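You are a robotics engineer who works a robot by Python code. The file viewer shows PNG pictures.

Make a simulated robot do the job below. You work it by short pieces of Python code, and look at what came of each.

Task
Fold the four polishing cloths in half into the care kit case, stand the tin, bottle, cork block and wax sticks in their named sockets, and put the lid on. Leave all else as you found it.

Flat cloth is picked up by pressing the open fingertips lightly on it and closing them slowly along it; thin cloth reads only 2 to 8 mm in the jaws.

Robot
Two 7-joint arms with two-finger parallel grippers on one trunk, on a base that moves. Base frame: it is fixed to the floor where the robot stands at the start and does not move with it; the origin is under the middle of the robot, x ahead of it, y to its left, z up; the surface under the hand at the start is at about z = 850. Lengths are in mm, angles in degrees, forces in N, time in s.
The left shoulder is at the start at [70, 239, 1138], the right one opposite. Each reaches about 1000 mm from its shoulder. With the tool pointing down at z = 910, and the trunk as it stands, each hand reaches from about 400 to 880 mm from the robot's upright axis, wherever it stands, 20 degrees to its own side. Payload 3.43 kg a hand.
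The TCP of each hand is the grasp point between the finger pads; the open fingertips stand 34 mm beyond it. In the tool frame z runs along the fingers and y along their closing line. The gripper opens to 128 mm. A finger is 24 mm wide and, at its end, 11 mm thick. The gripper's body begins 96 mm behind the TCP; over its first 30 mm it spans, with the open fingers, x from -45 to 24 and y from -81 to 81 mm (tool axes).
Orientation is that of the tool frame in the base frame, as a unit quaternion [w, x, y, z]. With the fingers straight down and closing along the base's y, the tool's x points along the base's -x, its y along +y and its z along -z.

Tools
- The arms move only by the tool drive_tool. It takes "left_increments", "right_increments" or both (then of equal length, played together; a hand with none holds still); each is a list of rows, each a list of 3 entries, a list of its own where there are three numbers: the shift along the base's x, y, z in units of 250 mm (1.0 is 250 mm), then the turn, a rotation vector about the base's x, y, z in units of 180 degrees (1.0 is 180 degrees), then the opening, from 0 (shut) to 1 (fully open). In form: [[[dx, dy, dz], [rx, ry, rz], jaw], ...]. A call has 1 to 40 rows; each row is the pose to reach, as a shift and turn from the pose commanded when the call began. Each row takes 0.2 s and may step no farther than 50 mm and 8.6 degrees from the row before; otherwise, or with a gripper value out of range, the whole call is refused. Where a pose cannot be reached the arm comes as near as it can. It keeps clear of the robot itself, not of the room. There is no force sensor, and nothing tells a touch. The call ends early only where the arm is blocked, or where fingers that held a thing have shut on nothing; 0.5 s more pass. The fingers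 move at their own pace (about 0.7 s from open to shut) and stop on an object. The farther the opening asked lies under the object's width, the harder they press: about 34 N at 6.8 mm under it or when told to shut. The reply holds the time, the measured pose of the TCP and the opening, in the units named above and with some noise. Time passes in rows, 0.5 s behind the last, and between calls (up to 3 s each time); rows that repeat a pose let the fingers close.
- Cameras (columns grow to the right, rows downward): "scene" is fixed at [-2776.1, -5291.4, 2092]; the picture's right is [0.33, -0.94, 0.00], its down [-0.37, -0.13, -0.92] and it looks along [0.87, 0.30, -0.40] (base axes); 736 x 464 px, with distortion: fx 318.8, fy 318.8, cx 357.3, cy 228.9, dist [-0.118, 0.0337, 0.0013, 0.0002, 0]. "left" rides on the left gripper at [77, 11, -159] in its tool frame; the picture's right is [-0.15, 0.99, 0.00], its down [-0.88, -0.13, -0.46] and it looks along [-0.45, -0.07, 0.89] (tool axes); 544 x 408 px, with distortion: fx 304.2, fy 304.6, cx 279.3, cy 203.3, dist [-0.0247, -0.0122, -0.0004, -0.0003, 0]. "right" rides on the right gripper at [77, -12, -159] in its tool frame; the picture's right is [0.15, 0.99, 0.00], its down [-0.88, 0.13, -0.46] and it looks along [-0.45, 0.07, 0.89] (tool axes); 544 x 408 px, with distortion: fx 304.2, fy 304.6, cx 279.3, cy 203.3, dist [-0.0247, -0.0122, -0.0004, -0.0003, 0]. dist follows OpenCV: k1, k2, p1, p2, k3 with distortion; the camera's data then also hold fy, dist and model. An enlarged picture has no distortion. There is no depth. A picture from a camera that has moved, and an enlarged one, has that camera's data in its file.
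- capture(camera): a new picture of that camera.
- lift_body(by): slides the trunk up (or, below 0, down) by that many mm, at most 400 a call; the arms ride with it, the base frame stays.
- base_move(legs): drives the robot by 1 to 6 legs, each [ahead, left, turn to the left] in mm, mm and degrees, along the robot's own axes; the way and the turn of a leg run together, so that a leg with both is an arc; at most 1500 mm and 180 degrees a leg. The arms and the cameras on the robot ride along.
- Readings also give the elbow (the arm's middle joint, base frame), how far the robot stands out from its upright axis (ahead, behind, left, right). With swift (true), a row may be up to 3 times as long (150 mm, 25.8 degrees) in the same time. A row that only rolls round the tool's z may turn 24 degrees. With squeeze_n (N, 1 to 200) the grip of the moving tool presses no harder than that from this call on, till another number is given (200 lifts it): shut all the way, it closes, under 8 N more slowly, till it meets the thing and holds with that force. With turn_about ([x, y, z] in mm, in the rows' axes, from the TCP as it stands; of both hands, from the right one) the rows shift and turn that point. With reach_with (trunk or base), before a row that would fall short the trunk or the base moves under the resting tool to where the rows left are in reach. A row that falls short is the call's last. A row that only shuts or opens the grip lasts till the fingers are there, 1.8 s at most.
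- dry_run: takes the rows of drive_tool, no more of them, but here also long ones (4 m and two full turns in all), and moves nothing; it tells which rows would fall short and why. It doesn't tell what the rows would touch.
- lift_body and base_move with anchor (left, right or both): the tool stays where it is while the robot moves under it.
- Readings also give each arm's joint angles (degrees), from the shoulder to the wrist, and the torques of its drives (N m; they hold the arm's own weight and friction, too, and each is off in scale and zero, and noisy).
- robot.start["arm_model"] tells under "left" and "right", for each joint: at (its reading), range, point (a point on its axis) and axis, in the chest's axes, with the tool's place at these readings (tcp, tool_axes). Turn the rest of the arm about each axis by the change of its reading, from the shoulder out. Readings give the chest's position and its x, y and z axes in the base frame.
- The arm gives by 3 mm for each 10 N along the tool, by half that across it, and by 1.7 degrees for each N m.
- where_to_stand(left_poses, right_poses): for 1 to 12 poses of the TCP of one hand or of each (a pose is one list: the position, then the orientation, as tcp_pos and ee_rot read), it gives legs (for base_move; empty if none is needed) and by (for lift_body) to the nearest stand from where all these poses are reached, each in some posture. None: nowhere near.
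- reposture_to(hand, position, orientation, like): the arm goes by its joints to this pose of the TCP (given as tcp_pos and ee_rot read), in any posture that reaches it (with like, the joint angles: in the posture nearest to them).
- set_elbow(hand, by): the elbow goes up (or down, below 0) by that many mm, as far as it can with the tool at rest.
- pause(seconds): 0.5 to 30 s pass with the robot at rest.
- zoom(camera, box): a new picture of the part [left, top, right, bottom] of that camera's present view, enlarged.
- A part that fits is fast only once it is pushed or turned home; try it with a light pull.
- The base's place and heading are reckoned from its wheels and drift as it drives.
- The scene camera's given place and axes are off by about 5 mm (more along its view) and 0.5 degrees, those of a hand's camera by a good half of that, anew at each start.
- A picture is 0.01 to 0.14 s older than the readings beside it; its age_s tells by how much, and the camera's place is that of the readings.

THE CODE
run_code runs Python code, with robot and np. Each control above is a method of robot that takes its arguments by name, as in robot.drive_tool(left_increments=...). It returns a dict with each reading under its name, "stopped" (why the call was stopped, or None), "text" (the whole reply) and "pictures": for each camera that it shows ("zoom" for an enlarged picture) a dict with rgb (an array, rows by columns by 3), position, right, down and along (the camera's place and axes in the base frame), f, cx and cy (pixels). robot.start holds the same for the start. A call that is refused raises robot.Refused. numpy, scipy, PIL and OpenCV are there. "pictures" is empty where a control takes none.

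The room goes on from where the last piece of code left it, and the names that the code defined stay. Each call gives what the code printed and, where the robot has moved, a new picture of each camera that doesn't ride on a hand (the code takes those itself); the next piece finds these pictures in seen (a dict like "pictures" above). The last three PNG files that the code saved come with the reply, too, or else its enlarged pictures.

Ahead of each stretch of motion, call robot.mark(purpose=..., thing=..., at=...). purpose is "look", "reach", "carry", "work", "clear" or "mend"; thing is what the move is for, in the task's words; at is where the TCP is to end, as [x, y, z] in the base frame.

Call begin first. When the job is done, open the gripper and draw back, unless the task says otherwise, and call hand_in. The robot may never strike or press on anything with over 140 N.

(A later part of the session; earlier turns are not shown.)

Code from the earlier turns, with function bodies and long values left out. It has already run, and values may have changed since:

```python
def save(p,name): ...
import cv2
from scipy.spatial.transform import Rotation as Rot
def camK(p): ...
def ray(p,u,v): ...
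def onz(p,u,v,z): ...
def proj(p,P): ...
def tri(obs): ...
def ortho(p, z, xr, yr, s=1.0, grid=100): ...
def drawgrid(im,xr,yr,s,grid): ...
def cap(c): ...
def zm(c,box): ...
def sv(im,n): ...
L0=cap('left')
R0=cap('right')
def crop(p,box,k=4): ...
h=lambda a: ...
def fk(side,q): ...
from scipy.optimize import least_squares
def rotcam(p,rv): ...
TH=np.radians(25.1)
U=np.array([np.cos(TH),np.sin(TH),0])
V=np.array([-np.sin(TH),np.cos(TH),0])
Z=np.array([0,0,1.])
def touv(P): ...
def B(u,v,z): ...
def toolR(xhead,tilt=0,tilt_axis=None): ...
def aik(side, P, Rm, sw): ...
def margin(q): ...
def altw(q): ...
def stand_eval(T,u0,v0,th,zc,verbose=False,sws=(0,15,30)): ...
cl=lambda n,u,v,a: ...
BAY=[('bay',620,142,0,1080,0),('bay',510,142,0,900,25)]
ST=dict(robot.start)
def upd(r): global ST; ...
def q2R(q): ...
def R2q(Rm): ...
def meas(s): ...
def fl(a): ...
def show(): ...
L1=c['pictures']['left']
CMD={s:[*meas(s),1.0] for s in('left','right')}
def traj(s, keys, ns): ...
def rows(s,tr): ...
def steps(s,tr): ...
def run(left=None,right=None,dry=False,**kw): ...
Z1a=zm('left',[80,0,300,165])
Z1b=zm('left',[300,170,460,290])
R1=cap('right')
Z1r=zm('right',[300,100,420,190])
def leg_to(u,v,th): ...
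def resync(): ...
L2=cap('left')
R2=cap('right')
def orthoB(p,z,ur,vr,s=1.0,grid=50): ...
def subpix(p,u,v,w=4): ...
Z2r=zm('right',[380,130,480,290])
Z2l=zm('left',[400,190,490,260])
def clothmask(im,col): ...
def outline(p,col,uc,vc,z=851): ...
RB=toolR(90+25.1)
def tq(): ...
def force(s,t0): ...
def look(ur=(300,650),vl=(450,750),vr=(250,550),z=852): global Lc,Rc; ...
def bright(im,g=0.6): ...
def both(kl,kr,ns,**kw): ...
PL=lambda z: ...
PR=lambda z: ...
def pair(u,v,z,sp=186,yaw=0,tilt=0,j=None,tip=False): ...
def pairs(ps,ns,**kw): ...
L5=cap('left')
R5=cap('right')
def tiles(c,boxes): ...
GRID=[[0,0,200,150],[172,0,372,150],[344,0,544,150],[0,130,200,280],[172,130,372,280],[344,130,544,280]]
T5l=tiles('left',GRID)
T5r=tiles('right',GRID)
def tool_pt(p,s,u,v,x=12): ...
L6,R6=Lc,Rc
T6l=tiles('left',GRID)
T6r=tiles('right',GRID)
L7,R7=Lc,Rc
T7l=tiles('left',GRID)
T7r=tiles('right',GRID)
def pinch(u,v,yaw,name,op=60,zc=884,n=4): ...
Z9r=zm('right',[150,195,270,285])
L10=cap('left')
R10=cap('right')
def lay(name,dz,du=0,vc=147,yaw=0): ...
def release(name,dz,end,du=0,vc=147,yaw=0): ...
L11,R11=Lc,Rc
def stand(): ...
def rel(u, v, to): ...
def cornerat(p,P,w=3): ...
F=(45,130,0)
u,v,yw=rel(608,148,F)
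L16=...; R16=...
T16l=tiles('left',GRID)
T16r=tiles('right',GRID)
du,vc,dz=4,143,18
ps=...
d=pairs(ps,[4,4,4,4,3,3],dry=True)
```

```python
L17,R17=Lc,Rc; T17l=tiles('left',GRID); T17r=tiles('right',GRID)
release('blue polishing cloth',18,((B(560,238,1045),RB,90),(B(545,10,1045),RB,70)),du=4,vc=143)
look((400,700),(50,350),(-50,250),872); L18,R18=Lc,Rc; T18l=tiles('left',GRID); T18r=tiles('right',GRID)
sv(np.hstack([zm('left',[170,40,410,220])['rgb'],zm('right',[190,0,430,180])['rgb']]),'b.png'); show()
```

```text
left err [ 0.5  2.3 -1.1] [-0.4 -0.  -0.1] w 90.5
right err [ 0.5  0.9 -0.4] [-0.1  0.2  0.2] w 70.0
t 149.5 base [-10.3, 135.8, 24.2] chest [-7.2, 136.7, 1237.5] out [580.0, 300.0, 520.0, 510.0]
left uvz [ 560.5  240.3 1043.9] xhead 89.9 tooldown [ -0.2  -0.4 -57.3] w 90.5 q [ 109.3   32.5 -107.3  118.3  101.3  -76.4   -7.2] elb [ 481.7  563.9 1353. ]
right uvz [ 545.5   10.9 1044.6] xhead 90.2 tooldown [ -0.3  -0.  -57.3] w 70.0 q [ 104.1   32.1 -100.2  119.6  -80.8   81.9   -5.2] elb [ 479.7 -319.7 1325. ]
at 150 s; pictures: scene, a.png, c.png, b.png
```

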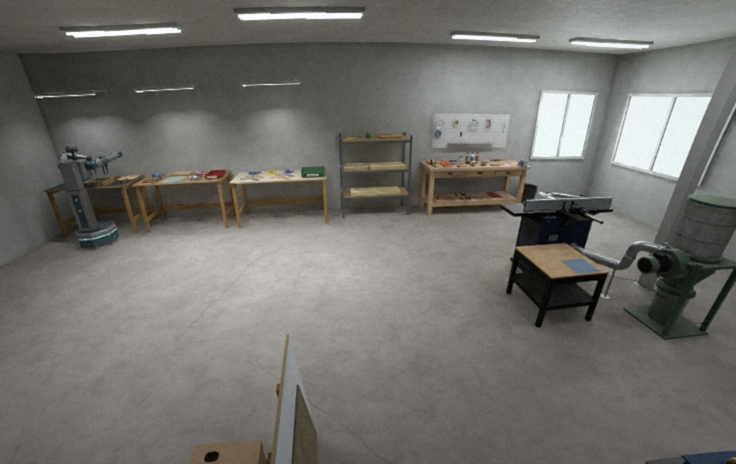

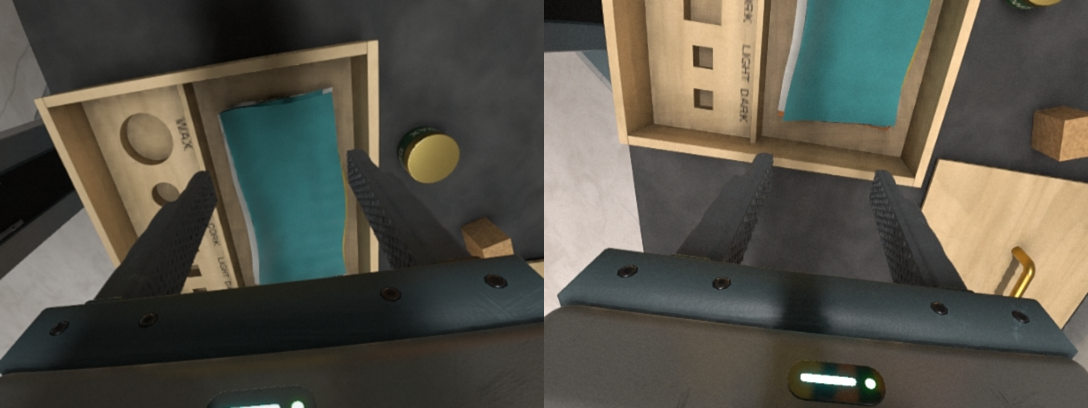

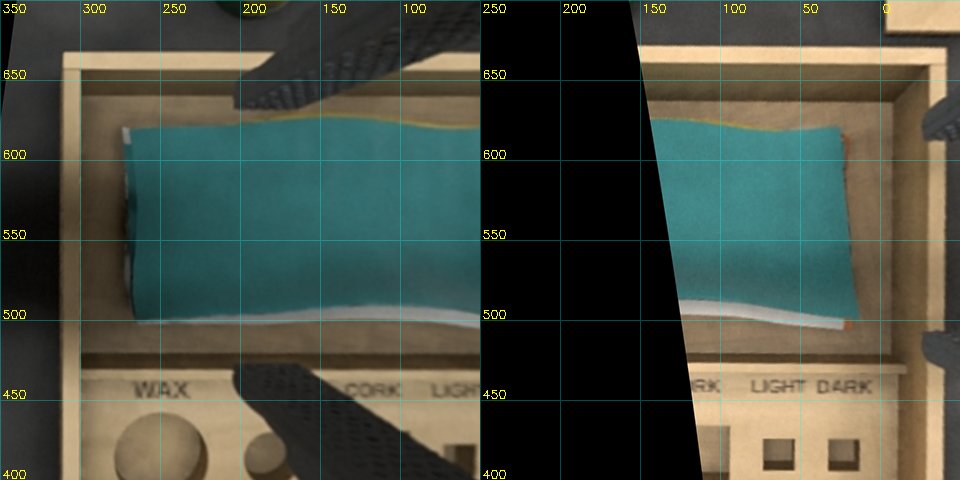

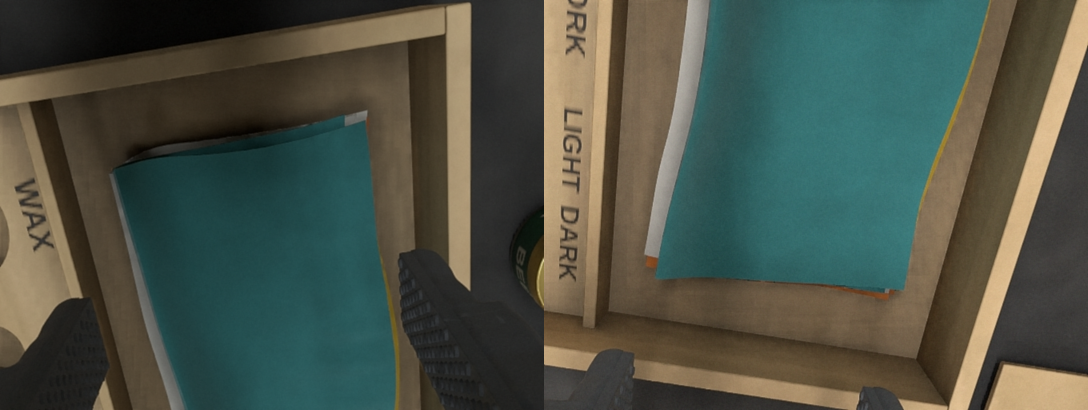

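```python
from scipy.ndimage import map_coordinates, gaussian_filter
def corr(p,d):
    q=dict(p); Rc_=np.array([p['right'],p['down'],p['along']],float); 
    u_,_,vt=np.linalg.svd(Rc_); Rc_=u_@vt
    q['position']=np.array(p['position'],float)+Rc_.T@d[:3]
    Rn=Rot.from_rotvec(np.radians(d[3:6])).as_matrix().T@Rc_
    q['right'],q['down'],q['along']=Rn; return q
views=[]
def addv(ps,side,st):
    for p in (ps if isinstance(ps,list) else [ps]): views.append(dict(p=p,side=side,st=st))
addv([L0,L1,Z1a],'left',0); addv([R0],'right',0)
addv([L5,L6,L7,L10]+T5l+T6l+T7l,'left',1); addv([R2,R5,R6,R7,R10]+T5r+T6r+T7r,'right',1)
addv([L16,L17,L18]+T16l+T17l+T18l,'left',2); addv([R16,R17,R18]+T16r+T17r+T18r,'right',2)
print([ (np.array(t['position']),np.array(t['along'])*100) for t in T16l[:3]])
names=['Ha','Hb','t','zr','zs','wa','wb','wr','oa','ob','or','ca','cb','cwa','cwb','la','lb','lw','da','db','dw']
g0=np.array([150,165,9,924,874,-87,103.5,29.2,-87,34.6,17,-87,-28,36.4,47,-87,-82.3,20.5,-87,-123.5,20.5])
pose0=np.array([[497,142,0],[498,151,0],[501,146,0.]])
def edges(g):
    G=dict(zip(names,g)); P=[];N=[];K=[]
    def rect(a,b,ha,hb,z,n,k,m=0.8):
        s=np.linspace(-m,m,n)
        for sg in(1,-1):
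            for x in s: P.append([a+sg*ha,b+x*hb,z]);N.append([0,1,0]);K.append(k); P.append([a+x*ha,b+sg*hb,z]);N.append([1,0,0]);K.append(k)
    def circ(a,b,r,z,n,k):
        for t in np.arange(n)*2*np.pi/n: P.append([a+r*np.cos(t),b+r*np.sin(t),z]);N.append([-np.sin(t),np.cos(t),0]);K.append(k)
    rect(0,0,G['Ha'],G['Hb'],G['zr'],24,0,0.92); rect(0,0,G['Ha']-G['t'],G['Hb']-G['t'],G['zr'],24,1,0.95)
    circ(G['wa'],G['wb'],G['wr'],G['zs'],32,2); circ(G['oa'],G['ob'],G['or'],G['zs'],24,3)
    rect(G['ca'],G['cb'],G['cwa']/2,G['cwb']/2,G['zs'],7,4); rect(G['la'],G['lb'],G['lw']/2,G['lw']/2,G['zs'],5,5,0.7); rect(G['da'],G['db'],G['dw']/2,G['dw']/2,G['zs'],5,6,0.7)
    return np.array(P,float),np.array(N,float),np.array(K)
def place(P,po,vec=False):
    Rm=Rot.from_euler('z',np.degrees(TH)+po[2],degrees=True).as_matrix()
    return P@Rm.T+(0 if vec else B(po[0],po[1],0))
def measure(v,pc,Pw,Tw,K,rad_mm):
    if 'img' not in v:
        im=np.asarray(v['p']['rgb']).astype(float); v['img']=gaussian_filter(im.mean(2),1.0 if v['p']['f']>400 else 0.7); v['rb']=gaussian_filter((im[...,0]-im[...,2])/(im.sum(2)+10),1.5)
    a=proj(pc,Pw); b=proj(pc,Pw+Tw); t=b-a; t/=np.linalg.norm(t,axis=1)[:,None]+1e-9; n=np.c_[-t[:,1],t[:,0]]
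    H,W=v['img'].shape; sc=pc['f']/np.linalg.norm(Pw-pc['position'],axis=1); out=[]
    for i in np.where((a[:,0]>8)&(a[:,0]<W-8)&(a[:,1]>8)&(a[:,1]<H-8))[0]:
        r=max(rad_mm*sc[i],1.5); s=np.arange(-r-1,r+1.01,0.25)
        prof=np.mean([map_coordinates(v['img'],(a[i]+o*t[i]+s[:,None]*n[i])[:,::-1].T,order=1,mode='nearest') for o in np.linspace(-1,1,5)*sc[i]],0)
        rb=map_coordinates(v['rb'],(a[i]+s[:,None]*n[i])[:,::-1].T,order=1,mode='nearest')
        if (K[i]>0 and rb.min()<0.06) or rb.max()<0.06: continue
        gr=np.abs(prof[4:]-prof[:-4]); k=np.argmax(gr)
        if k<2 or k>len(gr)-3 or gr[k]<2.5: continue
        w=np.clip(gr-0.6*gr[k],0,None)*(np.abs(np.arange(len(gr))-k)<8); sk=(w*s[2:-2]).sum()/w.sum()
        out.append((i,*(a[i]+sk*n[i]),*n[i],1/sc[i]))
    return np.array(out)
camd={'left':np.zeros(6),'right':np.zeros(6)}
def overlay(p,Pw,k=1):
    im=np.ascontiguousarray(np.asarray(p['rgb']).astype(np.uint8)).copy(); im=cv2.resize(im,None,fx=k,fy=k,interpolation=cv2.INTER_CUBIC) if k!=1 else im
    for a in proj(p,Pw):
        if abs(a).max()<3000: cv2.circle(im,(int(round(((a[0]+.5)*k-.5)*16)),int(round(((a[1]+.5)*k-.5)*16))),12,(255,0,0),-1,cv2.LINE_AA,4)
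    return im
Pm,Tm,Km=edges(g0)
sv(np.vstack([np.hstack([overlay(L0,place(Pm,pose0[0])),overlay(L1,place(Pm,pose0[0]))]),np.hstack([overlay(L17,place(Pm,pose0[2])),overlay(R16,place(Pm,pose0[2]))])]),'a.png')
sv(np.vstack([np.hstack([zm('left',[40,300,180,350])['rgb'],zm('left',[375,265,515,315])['rgb']]),np.hstack([zm('right',[60,250,200,300])['rgb'],zm('right',[370,290,510,340])['rgb']])]),'b.png')
```

```text
[(array([ 434.1,  544.1, 1254.3]), array([ 12. , -43.8, -89.1])), (array([ 434.1,  544.1, 1254.3]), array([ 12. , -43.8, -89.1])), (array([ 434.1,  544.1, 1254.3]), array([ 12. , -43.8, -89.1]))]
at 150 s; pictures: a.png, b.png
```

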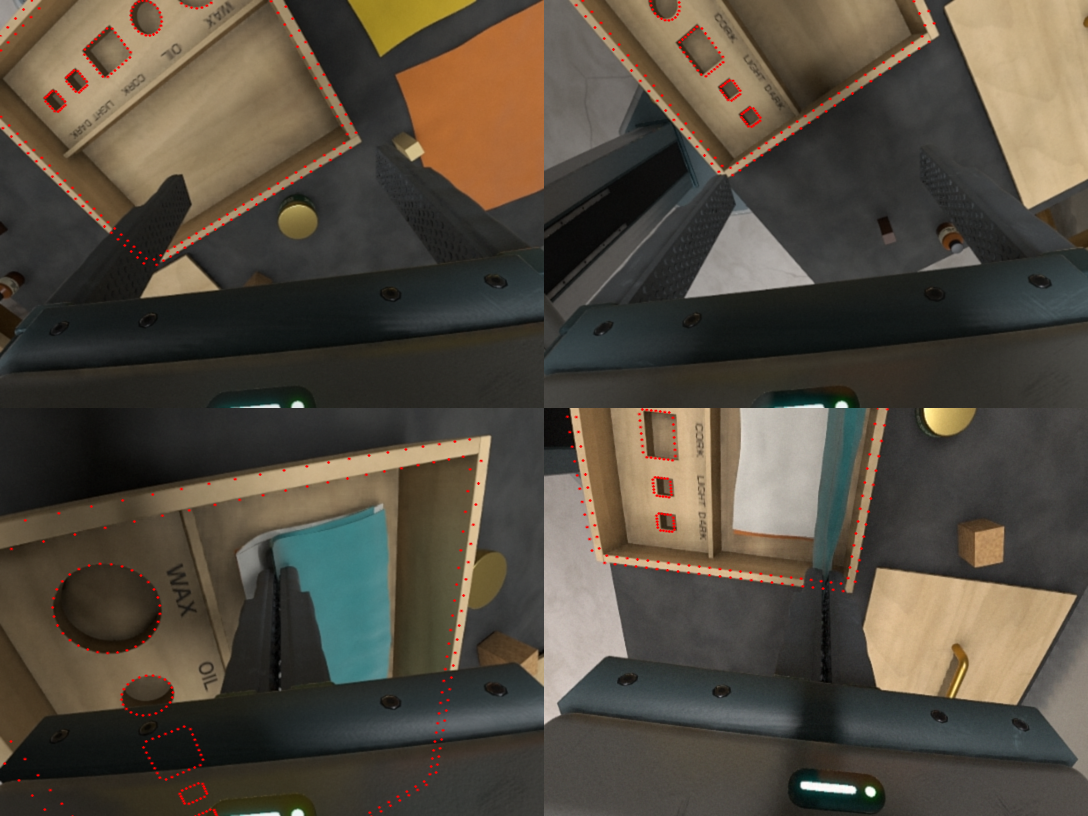

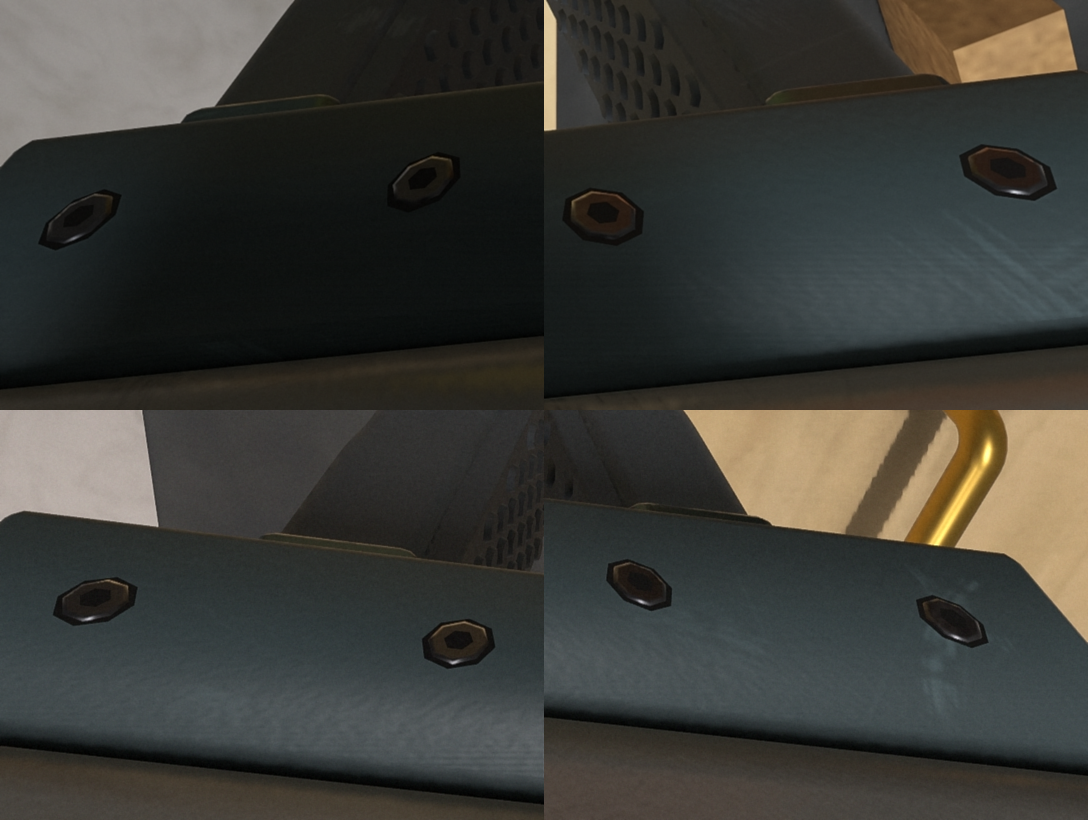

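```python
def toolcam(p,side):
    sg=1 if side=='left' else -1; a=np.radians(8.45)*sg; t=np.radians(27.1)
    e=np.array([np.cos(a),np.sin(a),0]); r=np.array([-np.sin(a),np.cos(a),0]); al=-e*np.sin(t)+Z*np.cos(t); dn=np.cross(al,r)
    q=dict(p); q.update(position=e*77.5-Z*159,right=r,down=dn,along=al); return q
sz=[zm('left',[40,300,180,350]),zm('left',[375,265,515,315]),zm('right',[60,250,200,300]),zm('right',[370,290,510,340])]
SCR=[('left',sz[0],(80,219.5),-1,1),('left',sz[0],(423.5,181.5),-1,0),('left',sz[1],(59,216.5),1,0),('left',sz[1],(464,172.5),1,1),
     ('right',sz[2],(95.5,191),-1,1),('right',sz[2],(458.5,233),-1,0),('right',sz[3],(96,175),1,0),('right',sz[3],(408.5,211.5),1,1)]
for s,p,uv,sg,k in SCR:
    C,w=ray(toolcam(p,s),*uv); print(s,C+w*(24-C[0])/w[0])
grp={}
for v in views: v['g']=grp.setdefault((v['side'],)+tuple(np.round(v['p']['position'],1)),len(grp))
NG=len(grp); print(len(views),NG)
def unpack(x): return x[:21],x[21:30].reshape(3,3),{'left':x[30:36],'right':x[36:42]},x[42:46],x[46:].reshape(NG,6)
x=np.r_[g0,pose0.ravel(),np.zeros(12),[24,-105,26,50],np.zeros(NG*6)]
def resid(x,parts=False):
    g,po,cd,sc,nu=unpack(x); Pm,_,_=edges(g); Pw=[place(Pm,p_) for p_ in po]; out=[]
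    for v in views:
        m=v['m']
        if len(m)==0: continue
        a=proj(corr(v['p'],cd[v['side']]+nu[v['g']]),Pw[v['st']][m[:,0].astype(int)])
        out.append(((a-m[:,1:3])*m[:,3:5]).sum(1)*m[:,5]/(0.35 if v['p']['f']>400 else 0.5))
    e=np.concatenate(out); e=np.sign(e)*np.sqrt(np.log1p(e*e))*0.5
    s_=np.concatenate([(proj(corr(toolcam(p,s),cd[s]),[sc[0],sg*sc[2+k],sc[1]])-uv)/2.0 for s,p,uv,sg,k in SCR])
    pr=np.r_[cd['left']/[2.5,2.5,4,.3,.3,.3],cd['right']/[2.5,2.5,4,.3,.3,.3],(nu/[.5,.5,.5,.1,.1,.1]).ravel(),(sc[0]-24)/1.5]
    if parts: return e,s_,pr
    return np.r_[e,s_,pr]
import time; t_=time.time()
for rad in (4,2.5,1.5):
    g,po,cd,sc,nu=unpack(x); Pm,Tm,Km=edges(g)
    for v in views: v['m']=measure(v,corr(v['p'],cd[v['side']]+nu[v['g']]),place(Pm,po[v['st']]),place(Tm,po[v['st']],True),Km,rad)
    sol=least_squares(resid,x,max_nfev=8,x_scale='jac'); x=sol.x
    g,po,cd,sc,nu=unpack(x); e,s_,pr=resid(x,True)
    np.set_printoptions(precision=2); print(rad,len(e),np.median(abs(e)),dict(zip(names,np.round(g,1).tolist())),po,cd,sc,s_,time.time()-t_)
print(nu)
```

```text
left [  24.   -51.8 -107.5]
left [  24.   -28.3 -107.4]
left [  24.    29.  -107.5]
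left [  24.    52.6 -107.5]
right [  24.   -50.1 -103.5]
right [  24.   -28.  -103.6]
right [  24.    25.7 -104. ]
right [  24.    47.6 -104.2]
91 22
4 4286 0.1350053896555911 {'Ha': 149.7, 'Hb': 164.8, 't': 8.9, 'zr': 926.6, 'zs': 875.8, 'wa': -85.9, 'wb': 102.9, 'wr': 28.9, 'oa': -86.0, 'ob': 35.1, 'or': 16.9, 'ca': -85.9, 'cb': -27.0, 'cwa': 35.9, 'cwb': 46.1, 'la': -86.0, 'lb': -80.9, 'lw': 20.0, 'da': -86.0, 'db': -121.9, 'dw': 20.0} [[495.83 142.21  -0.14]
 [498.18 151.3    0.04]
 [501.08 146.43  -0.14]] {'left': array([-0.42, -0.05,  1.95,  0.02, -0.03,  0.01]), 'right': array([ 1.06,  0.19, -6.08,  0.04, -0.14, -0.28])} [  24.09 -106.48   28.2    51.38] [-0.05 -0.09  0.07  0.15  0.12 -0.15 -0.22 -0.22 -0.   -0.22  0.01  0.11 -0.11  0.19  0.14  0.34] 10.344935655593872
2.5 4876 0.12287393940108243 {'Ha': 149.8, 'Hb': 164.9, 't': 8.8, 'zr': 927.4, 'zs': 876.6, 'wa': -86.0, 'wb': 103.0, 'wr': 29.0, 'oa': -86.0, 'ob': 35.1, 'or': 17.0, 'ca': -86.0, 'cb': -27.0, 'cwa': 36.1, 'cwb': 46.1, 'la': -86.1, 'lb': -81.0, 'lw': 20.0, 'da': -86.1, 'db': -121.9, 'dw': 20.0} [[495.49 142.33  -0.14]
 [498.11 151.58   0.04]
 [500.85 146.75  -0.15]] {'left': array([-0.16,  0.06,  0.96,  0.02, -0.09, -0.01]), 'right': array([ 0.88,  0.31, -7.31,  0.04, -0.12, -0.27])} [  23.34 -106.39   28.79   52.46] [-0.12 -0.28 -0.15  0.07  0.1   0.01  0.05  0.02  0.12 -0.15  0.08  0.13 -0.19  0.06 -0.06  0.14] 21.065850019454956
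1.5 4873 0.12336031024350388 {'Ha': 149.8, 'Hb': 164.9, 't': 8.8, 'zr': 927.4, 'zs': 876.6, 'wa': -86.0, 'wb': 103.0, 'wr': 29.0, 'oa': -86.0, 'ob': 35.1, 'or': 17.0, 'ca': -86.0, 'cb': -27.0, 'cwa': 36.1, 'cwb': 46.1, 'la': -86.1, 'lb': -81.0, 'lw': 20.0, 'da': -86.1, 'db': -121.9, 'dw': 20.0} [[495.49 142.33  -0.14]
 [498.12 151.59   0.04]
 [500.86 146.75  -0.15]] {'left': array([-0.16,  0.05,  0.97,  0.02, -0.09, -0.01]), 'right': array([ 0.87,  0.3 , -7.3 ,  0.04, -0.12, -0.27])} [  23.34 -106.37   28.8    52.47] [-0.13 -0.29 -0.15  0.07  0.1   0.01  0.05  0.03  0.11 -0.15  0.09  0.12 -0.18  0.06 -0.07  0.13] 29.291407585144043
[[ 0.09 -0.01 -0.09  0.05  0.01 -0.  ]
 [ 0.13  0.08  0.13 -0.01  0.02  0.01]
 [ 0.06 -0.04 -0.06  0.02  0.02  0.  ]
 [ 0.1   0.09 -0.05 -0.04  0.01 -0.01]
 [-0.12  0.    0.03  0.01 -0.01  0.01]
 [ 0.13  0.06  0.07  0.01 -0.02 -0.02]
 [-0.02 -0.05 -0.05 -0.02  0.   -0.02]
 [-0.09  0.06  0.14  0.02 -0.01  0.01]
 [ 0.15  0.01  0.11 -0.01  0.04 -0.  ]
 [ 0.04  0.1  -0.14 -0.01 -0.01 -0.01]
 [-0.17 -0.08 -0.01  0.02 -0.02 -0.01]
 [-0.01 -0.16 -0.04  0.02 -0.02 -0.01]
 [ 0.12  0.1  -0.12 -0.01  0.   -0.  ]
 [-0.11 -0.07 -0.07  0.02 -0.03  0.  ]
 [ 0.07  0.11 -0.02 -0.05  0.01 -0.01]
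 [-0.01 -0.07 -0.06  0.   -0.01  0.  ]
 [ 0.    0.07  0.07 -0.01  0.01 -0.01]
 [-0.08 -0.01  0.14  0.02 -0.    0.01]
 [ 0.05  0.18 -0.09 -0.04 -0.   -0.02]
 [ 0.02 -0.17  0.1  -0.    0.    0.  ]
 [-0.02 -0.08  0.02  0.01  0.   -0.01]
 [-0.04 -0.06 -0.1   0.01 -0.02  0.  ]]
at 150 s; pictures: 307_zoom.png, 308_zoom.png, 309_zoom.png
```

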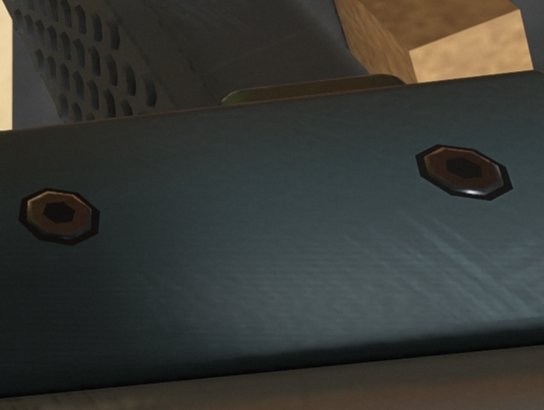

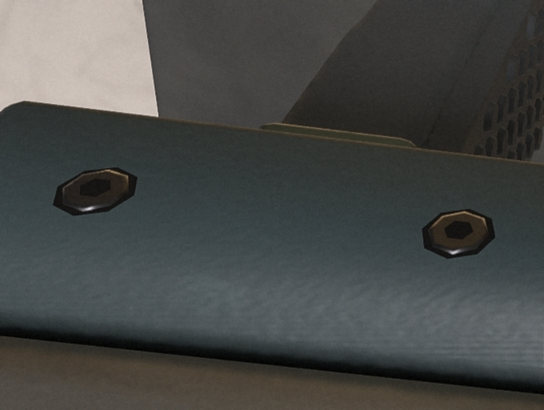

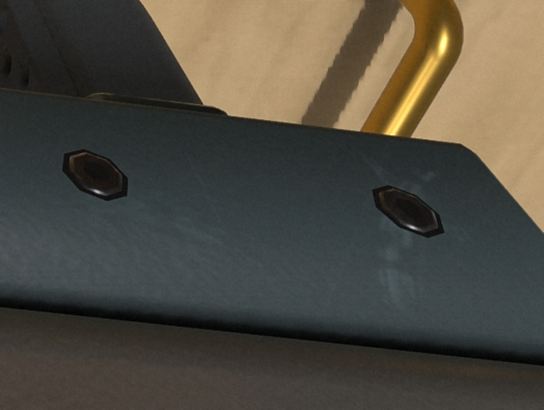

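```python
GEO=dict(zip(names,g)); CD={k:v.copy() for k,v in cd.items()}; PO=po.copy(); CASE=PO[2].copy()
def cal(p,side,st=2):
    q=corr(p,CD[side])
    if st!=2:
        Rm=Rot.from_euler('z',PO[2][2]-PO[st][2],degrees=True).as_matrix()
        q['position']=Rm@(q['position']-B(*PO[st][:2],0))+B(*PO[2][:2],0)
        for k in('right','down','along'): q[k]=Rm@q[k]
    return q
def ccap(s): return cal(cap(s),s)
def czm(s,box): return cal(zm(s,box),s)
ALL=[cal(p,'left',0) for p in(L0,L1,Z1b)]+[cal(p,'right',0) for p in(R0,R1,Z1r)]+[cal(p,'left',1) for p in[L2,Z2l,L5,L7,L11]+T5l+T7l]+[cal(p,'right',1) for p in[R2,Z2r,Z9r,R5,R7]+T5r+T7r+T6r]+[cal(p,'left') for p in[L16,L18]+T16l+T18l]+[cal(p,'right') for p in[R16,R18]+T16r+T18r+T17r]
def gallery(P,Pw,ps,half=45,size=270,maxn=12):
    ims=[]
    for p in ps:
        a=proj(p,P); H,W=p['rgb'].shape[:2]; sc=p['f']/np.linalg.norm(P-p['position'])
        if not(10<a[0]<W-10 and 10<a[1]<H-10): continue
        k=size/(2*half*sc); M=np.array([[k,0,size/2-k*a[0]],[0,k,size/2-k*a[1]]])
        im=cv2.warpAffine(bright(p['rgb'],0.75),M,(size,size),flags=cv2.INTER_CUBIC)
        if Pw is not None:
            for b in proj(p,Pw):
                b=M@np.r_[b,1]
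                if abs(b).max()<2000: cv2.circle(im,(int(b[0]*16),int(b[1]*16)),14,(255,0,0),-1,cv2.LINE_AA,4)
        idx=[i for i,q in enumerate(ps) if q is p][0]; cv2.putText(im,str(idx),(3,14),0,0.5,(0,255,255),1)
        ims.append((sc,im))
    ims=[i for _,i in sorted(ims,key=lambda t:-t[0])][:maxn]
    while len(ims)%4: ims.append(np.zeros((size,size,3),np.uint8))
    return np.vstack([np.hstack(ims[i:i+4]) for i in range(0,len(ims),4)])
def m_circ(q,n=32):
    t=np.arange(n)*2*np.pi/n; return B(q[0],q[1],q[2])+q[3]*(np.outer(np.cos(t),U)+np.outer(np.sin(t),V)), np.outer(-np.sin(t),U)+np.outer(np.cos(t),V)
def m_rect(q,n=6,m=0.75):
    a=np.radians(q[5]); e1=U*np.cos(a)+V*np.sin(a); e2=np.cross(Z,e1); c=B(*q[:3]); P=[];T=[]
    for sg in(1,-1):
        for x_ in np.linspace(-m,m,n): P+=[c+e1*sg*q[3]/2+e2*x_*q[4]/2,c+e2*sg*q[4]/2+e1*x_*q[3]/2]; T+=[e2,e1]
    return np.array(P),np.array(T)
sv(gallery(B(722,186,875),m_circ([722,186,885,27])[0],ALL),'a.png')
sv(gallery(B(800,56,875),None,ALL),'b.png')
sv(np.vstack([gallery(B(708,360,880),None,ALL,maxn=4),gallery(B(484,-233,880),None,ALL,maxn=4),gallery(B(567,-300,880),None,ALL,maxn=4)]),'c.png')
```

```text
at 150 s; pictures: a.png, b.png, c.png
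```

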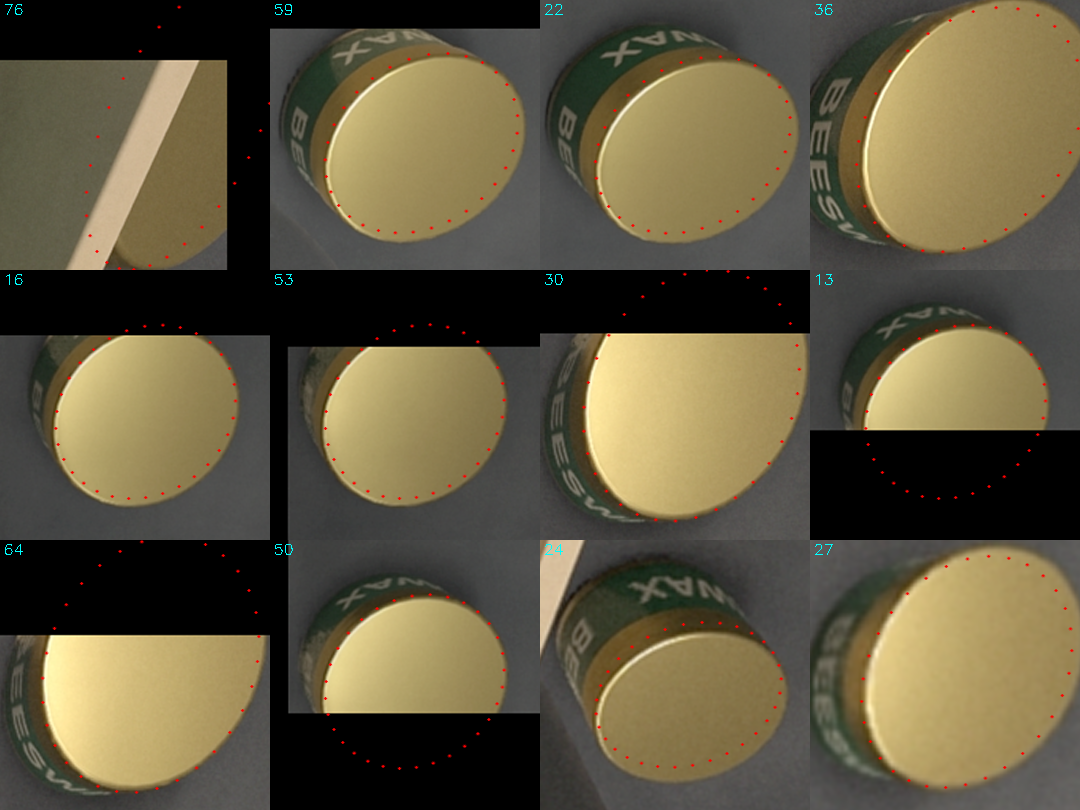

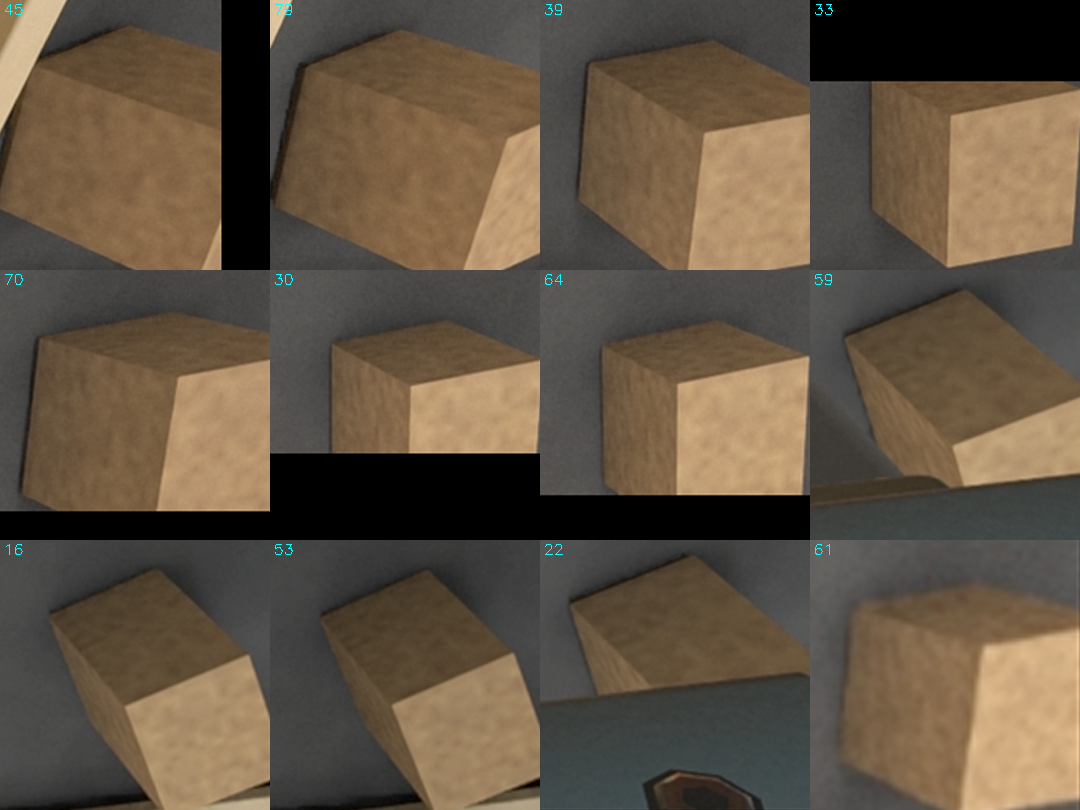

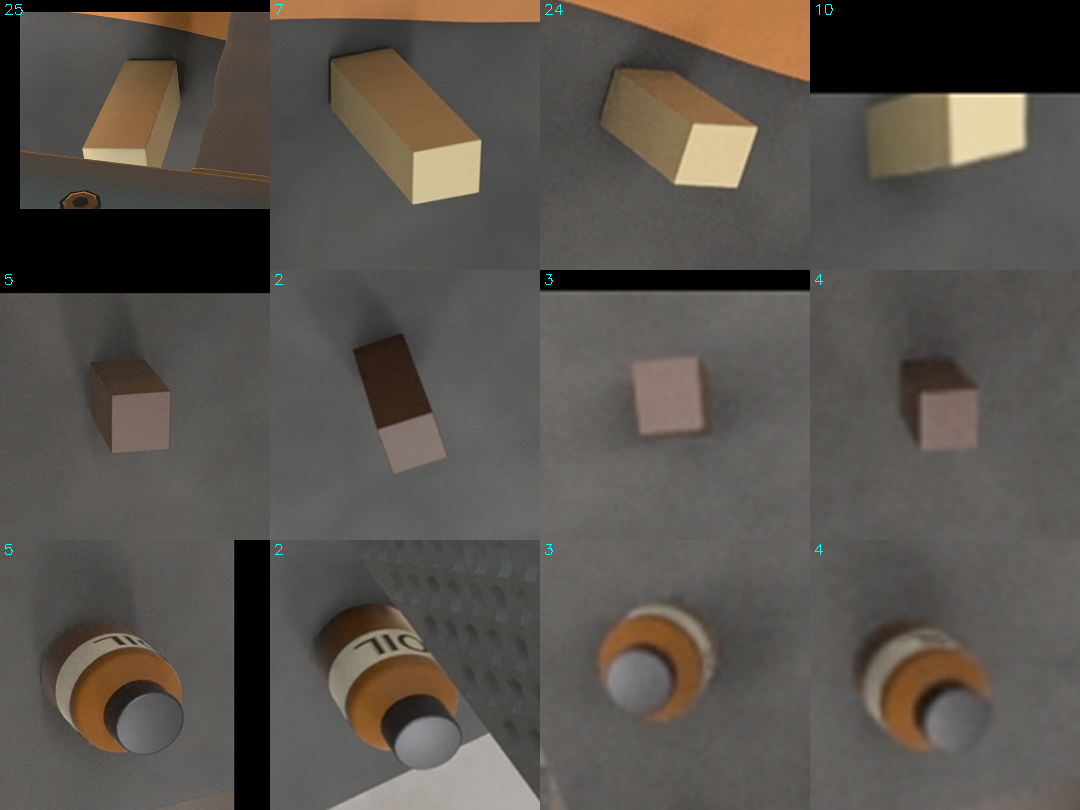

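```python
def gp(i,P,x_,y_,half=45,size=270,ps=None):
    p=(ps or ALL)[i]; a=proj(p,P); k=size/(2*half*p['f']/np.linalg.norm(P-p['position']))
    return (p,a[0]+(x_%size-size/2)/k,a[1]+(y_%size-size/2)/k)
def T_(*o): X,e=tri(list(o)); return touv(X)
Pc=B(800,56,875); Pl=B(708,360,880); Pd=B(484,-233,880); Pb=B(567,-300,880)
print('cork top NL',T_(gp(33,Pc,951,115),gp(16,Pc,127,705),gp(39,Pc,705,133)),'bottom NL',T_(gp(30,Pc,333,344),gp(16,Pc,51,613),gp(39,Pc,589,64)))
ct=T_(gp(33,Pc,951,115),gp(16,Pc,127,705),gp(39,Pc,705,133))[2]
print([touv(onz(*o,ct)) for o in(gp(16,Pc,249,654),gp(33,Pc,948,267),gp(33,Pc,1072,244))])
lt=[T_(gp(7,Pl,*a),gp(24,Pl,*b)) for a,b in(((414,153),(694,124)),((480,140),(757,127)),((479,191),(738,187)),((413,204),(675,184)),((332,59),(616,69)))]; print('light',np.array(lt))
dt=[T_(gp(5,Pd,*a),gp(2,Pd,*b)) for a,b in(((112,394),(378,429)),((170,391),(432,413)),((169,449),(446,457)),((112,453),(394,473)),((91,362),(354,350)))]; print('dark',np.array(dt))
print('cap',T_(gp(5,Pb,150,720),gp(2,Pb,428,742),gp(3,Pb,638,680)))
def efit(model,q,ps,free=None,rads=(3,2,1.2),thr=3,pri=None):
    q=np.array(q,float); free=list(range(len(q))) if free is None else free
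    imgs=[gaussian_filter(np.asarray(p['rgb']).astype(float),(0.9,0.9,0)) for p in ps]
    for rad in rads:
        Pw,Tw=model(q); M=[]
        for p,im in zip(ps,imgs):
            a=proj(p,Pw); t=proj(p,Pw+Tw)-a; t/=np.linalg.norm(t,axis=1)[:,None]+1e-9; n=np.c_[-t[:,1],t[:,0]]; H,W=im.shape[:2]
            sc=p['f']/np.linalg.norm(Pw-p['position'],axis=1); o=[]
            for i in np.where((a[:,0]>6)&(a[:,0]<W-6)&(a[:,1]>6)&(a[:,1]<H-6))[0]:
                r=max(rad*sc[i],1.5); s=np.arange(-r-1,r+1.01,0.25)
                prof=np.array([np.mean([map_coordinates(im[...,c],(a[i]+k*t[i]*sc[i]+s[:,None]*n[i])[:,::-1].T,order=1,mode='nearest') for k in(-.6,0,.6)],0) for c in range(3)])
                gr=np.linalg.norm(prof[:,4:]-prof[:,:-4],axis=0)/1.7; k=np.argmax(gr)
                if k<2 or k>len(gr)-3 or gr[k]<thr: continue
                w=np.clip(gr-0.6*gr[k],0,None)*(np.abs(np.arange(len(gr))-k)<8); sk=(w*s[2:-2]).sum()/w.sum()
                o.append((i,*(a[i]+sk*n[i]),*n[i],1/sc[i]))
            M.append(np.array(o))
        def rs(y):
            qq=q.copy(); qq[free]=y; Pw,_=model(qq)
            return np.concatenate([((proj(p,Pw[m[:,0].astype(int)])-m[:,1:3])*m[:,3:5]).sum(1)*m[:,5] for p,m in zip(ps,M) if len(m)])
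        so=least_squares(rs,q[free],loss='cauchy',f_scale=0.4); q[free]=so.x
    print('fit',q,'n',len(so.fun),'med',np.median(abs(so.fun))); return q
TIN=efit(m_circ,[722,185,889,27],[ALL[i] for i in(0,59,22,36,16,53,30,13,64,50,24)])
sv(gallery(B(722,186,880),np.vstack([m_circ(TIN)[0],m_circ([TIN[0],TIN[1],852,TIN[3]])[0]]),ALL),'a.png')
```

```text
cork top NL [783.64  66.72 904.36] bottom NL [784.91  66.08 850.76]
[array([815.18,  78.15, 904.36]), array([798.63,  25.7 , 904.36]), array([830.27,  37.17, 904.36])]
light [[698.59 370.01 901.95]
 [716.01 371.78 902.04]
 [718.35 353.92 901.51]
 [700.51 352.16 901.55]
 [699.72 369.47 850.75]]
dark [[ 475.82 -222.24  900.98]
 [ 492.64 -226.1   901.32]
 [ 488.85 -243.25  901.24]
 [ 472.06 -239.93  900.54]
 [ 475.84 -222.47  851.77]]
cap [ 561.73 -304.32  905.66]
fit [720.05 186.6  891.65  27.24] n 281 med 0.17543701426723388
at 150 s; pictures: a.png
```

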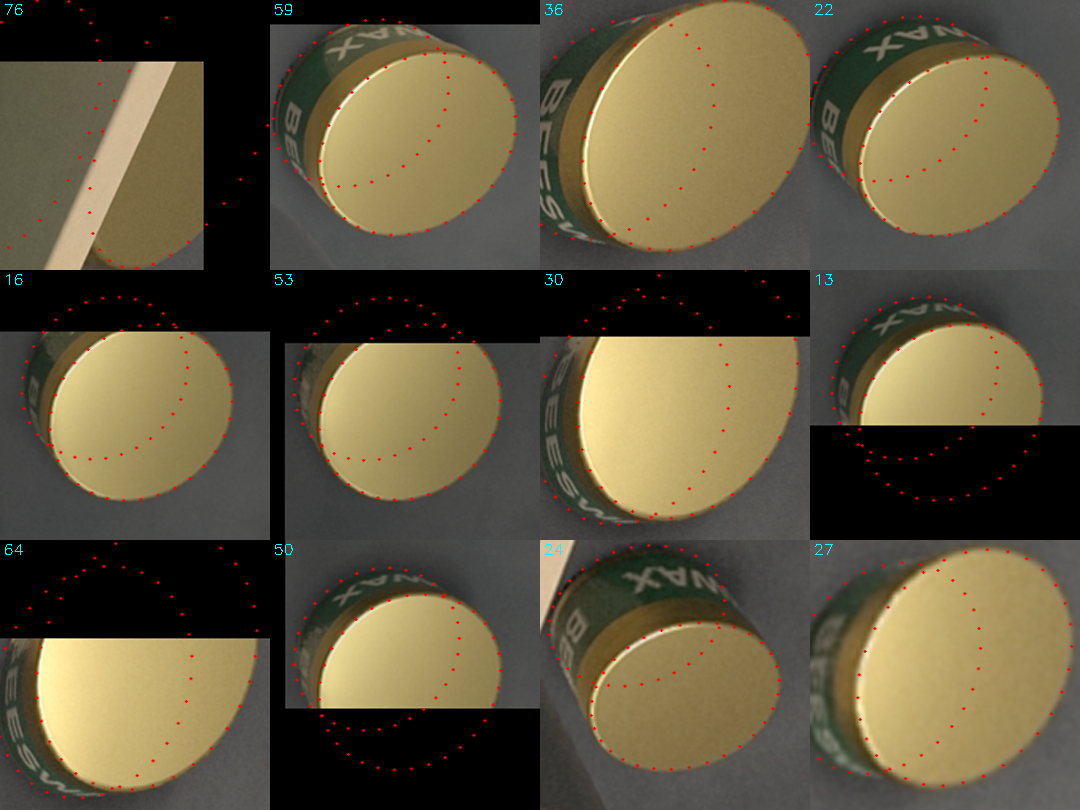

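```python
def sock(k):
    a,b=GEO[k+'a'],GEO[k+'b']; return touv(place(np.array([a,b,GEO['zs']]),CASE))
print({k:sock(k) for k in'wocld'})
s=sock('c'); Ps=B(*s)
ps=[p for p in ALL if p['f']>400]
def box(q,z): return m_rect([q[0],q[1],z,q[3],q[4],q[5]],n=4)[0]
qq=[s[0],s[1],0,36,46,-0.15]
sv(gallery(Ps,np.vstack([box(qq,876.6),box(qq,859.5)]),ps,half=40,size=400,maxn=4)[:,:1200],'a.png')
CORK=efit(m_rect,[807,52,904.4,34,44,20],[ALL[i] for i in(33,16,53,39,30,64,70,3,61)])
LIGHT=efit(m_rect,[708.4,362,901.7,18,18,6.5],[ALL[i] for i in(7,24,0)],rads=(2,1.2))
DARK=efit(m_rect,[482.3,-232.9,901,18,18,-12.5],[ALL[i] for i in(5,2,3)],rads=(2,1.2))
CAP=efit(m_circ,[561.7,-304.3,905.7,9],[ALL[i] for i in(5,2,3)],rads=(2,1.2))
sv(gallery(Pb,np.vstack([m_circ(CAP)[0]]+[m_circ([CAP[0],CAP[1],z,16],24)[0] for z in(851.5,885)]),ALL,half=36,size=400,maxn=4)[:,:1200],'b.png')
sv(zm('scene',[112,168,136,184])['rgb'],'c.png')
```

```text
{'w': array([415.16, 249.95, 876.57]), 'o': array([414.94, 182.03, 876.57]), 'c': array([414.8 , 120.  , 876.57]), 'l': array([414.58,  66.01, 876.57]), 'd': array([414.5 ,  25.03, 876.57])}
fit [806.39  51.96 904.82  34.02  44.04  19.92] n 162 med 0.12428361832965201
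fit [708.36 361.89 901.48  18.1   18.18   5.16] n 72 med 0.08284993462256424
fit [ 482.39 -232.79  900.9    17.33   17.61  -12.21] n 72 med 0.11756804374547304
fit [ 561.92 -304.94  905.47    9.4 ] n 95 med 0.23165892214956096
at 150 s; pictures: a.png, b.png, c.png
```

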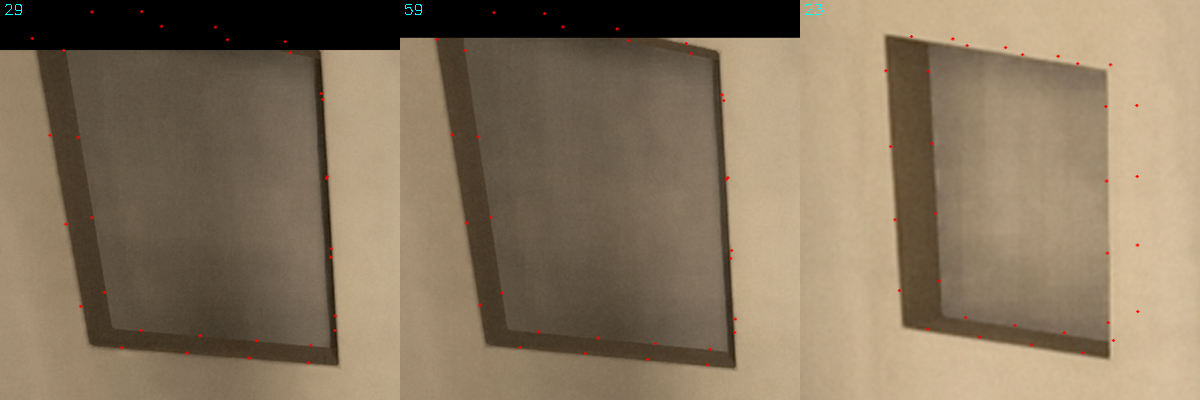

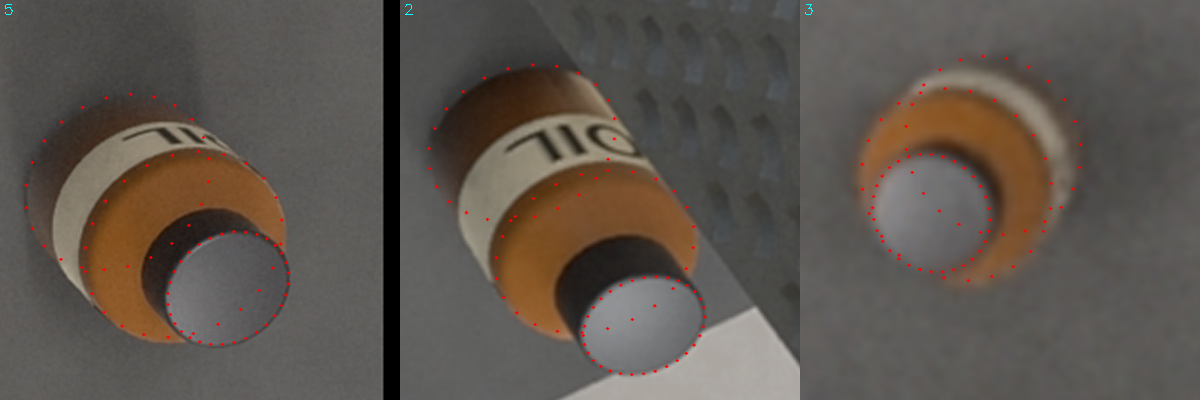

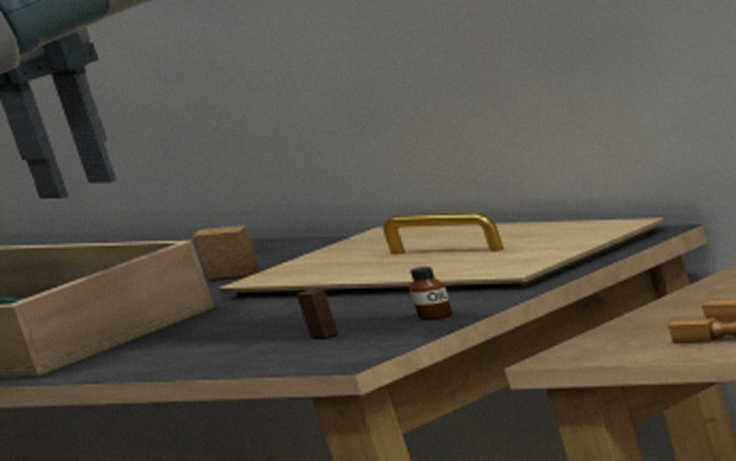

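```python
def RY(y): return toolR(115.1+y)
def bias(s): return touv(meas(s)[0]-CMD[s][0])
robot.mark(purpose='reach',thing='tin',at=fl(B(720,186.6,907)))
tl=traj('left',[(B(690,195,1005),RB,80),(B(719.6,185.2,945),RB,80)],[7,4])
tr=traj('right',[(B(557,-220,1030),RB,60),(B(561.5,-305.5,962),RB,60)],[7,4])
run(tl,tr,dry=True); run(tl,tr); show()
La=ccap('left');Ra=ccap('right'); zl=czm('left',[190,70,370,205]); zr=czm('right',[210,90,350,195])
TIN2=efit(m_circ,TIN,[zl],free=[0,1,3]); CAP2=efit(m_circ,CAP,[zr],free=[0,1,3])
sv(np.hstack([La['rgb'],Ra['rgb']]),'a.png'); sv(np.hstack([overlay(zl,m_circ(TIN2)[0]),overlay(zr,np.vstack([m_circ(CAP2)[0]]+[m_circ([CAP2[0],CAP2[1],z,16],24)[0] for z in(851.5,885)]))]),'b.png')
```

```text
{'left': (11, (np.float64(25.0), np.float64(0.0))), 'right': (11, (np.float64(39.2), np.float64(0.0)))}
every row is in reach
left err [ 0.15  2.18 -0.3 ] [ 0.06  0.1  -0.1 ] w 81.5
right err [ 0.2   1.52 -0.6 ] [ 0.04 -0.16  0.22] w 60.0
t 153.1 base [-10.3, 135.8, 24.2] chest [-6.6, 134.8, 1237.0] out [740.0, 300.0, 420.0, 710.0]
left uvz [719.75 187.38 944.7 ] xhead 89.9 tooldown [ -0.06   0.1  -57.3 ] w 81.5 q [  96.4   17.8 -109.4   81.8   98.7  -73.7  -27.6] elb [ 536.22  461.07 1273.  ]
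right uvz [ 561.7  -303.98  961.4 ] xhead 90.2 tooldown [  0.16  -0.03 -57.3 ] w 60.0 q [  99.4   68.7 -107.9  112.9  -90.8   80.1  -47.2] elb [ 290.7 -503.9 1258. ]
fit [720.33 187.25 891.65  27.51] n 32 med 0.10419047427756434
fit [ 562.57 -304.77  905.47    9.37] n 32 med 0.08352111930006348
at 153 s; pictures: scene, a.png, b.png
```

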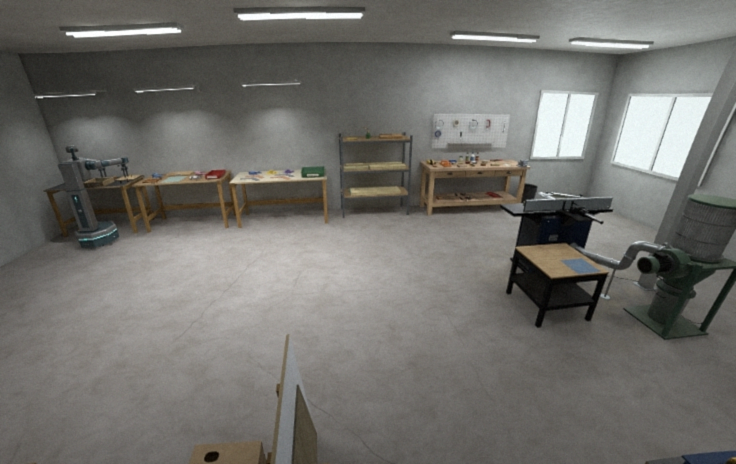

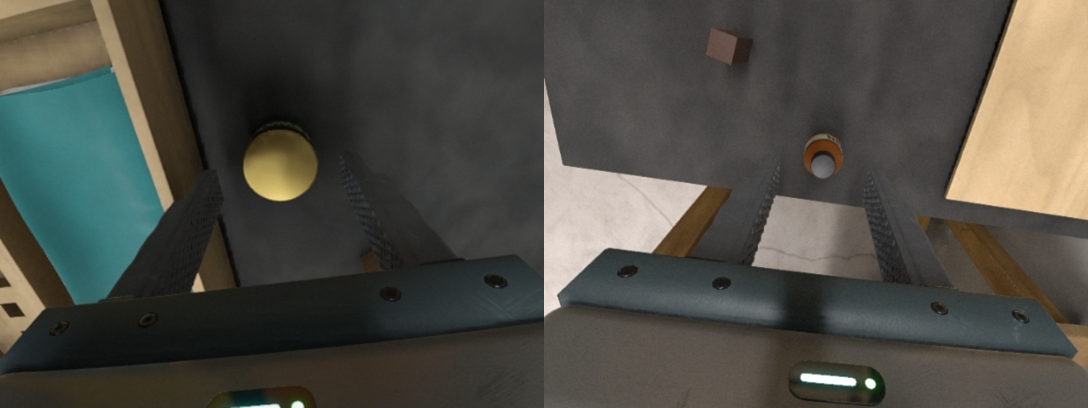

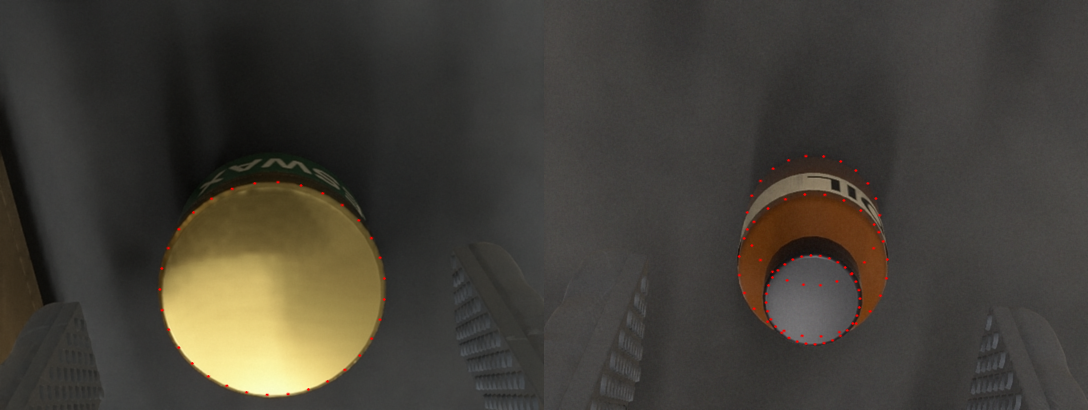

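```python
CMD['left'][0]=CMD['left'][0]+B(0.3,2.1,-0.5); CMD['right'][0]=CMD['right'][0]+B(0.3,1.2,-0.6)
robot.mark(purpose='reach',thing='tin and bottle',at=fl(B(720.3,187,907)))
both([(B(720.3,187,907),RB,72),(None,None,72)],[(B(562.4,-304.8,906.5),RB,48),(None,None,48)],[5,1])
both([(None,None,0)],[(None,None,0)],[1],squeeze_n=20); show()
zl=czm('left',[190,100,370,235]); zr=czm('right',[210,120,350,225])
TIN3=efit(m_circ,TIN2,[zl],free=[0,1,3]); CAP3=efit(m_circ,CAP2,[zr],free=[0,1,3])
sv(np.hstack([overlay(zl,m_circ(TIN3)[0]),overlay(zr,np.vstack([m_circ(CAP3)[0]]+[m_circ([CAP3[0],CAP3[1],z,16],24)[0] for z in(851.5,885)]))]),'b.png')
```

```text
left err [ 0.1  -0.59 -0.1 ] [ 0.26 -0.03 -0.1 ] w 72.5
right err [0.06 0.58 0.1 ] [0.03 0.25 0.22] w 46.9
left err [ 0.5  -0.45 -0.3 ] [ 0.06  0.1  -0.1 ] w 54.8
right err [ 0.03  0.04 -0.1 ] [0.28 0.23 0.32] w 30.4
t 155.6 base [-10.3, 135.8, 24.2] chest [-6.5, 134.8, 1237.5] out [740.0, 300.0, 420.0, 700.0]
left uvz [720.8  186.55 906.7 ] xhead 89.9 tooldown [ -0.06   0.1  -57.3 ] w 54.8 q [  93.6   17.  -111.2   80.4   96.9  -70.7  -27.7] elb [ 539.05  455.33 1253.  ]
right uvz [ 562.43 -304.76  906.4 ] xhead 90.3 tooldown [ -0.09   0.35 -57.3 ] w 30.4 q [  93.4   67.6 -109.3  110.9  -94.6   74.3  -47.3] elb [ 299.58 -501.43 1238.  ]
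fit [720.88 187.53 891.65  27.4 ] n 31 med 0.167244502172037
fit [ 562.64 -304.67  905.47    9.26] n 32 med 0.05022581630427526
at 156 s; pictures: scene, b.png
```

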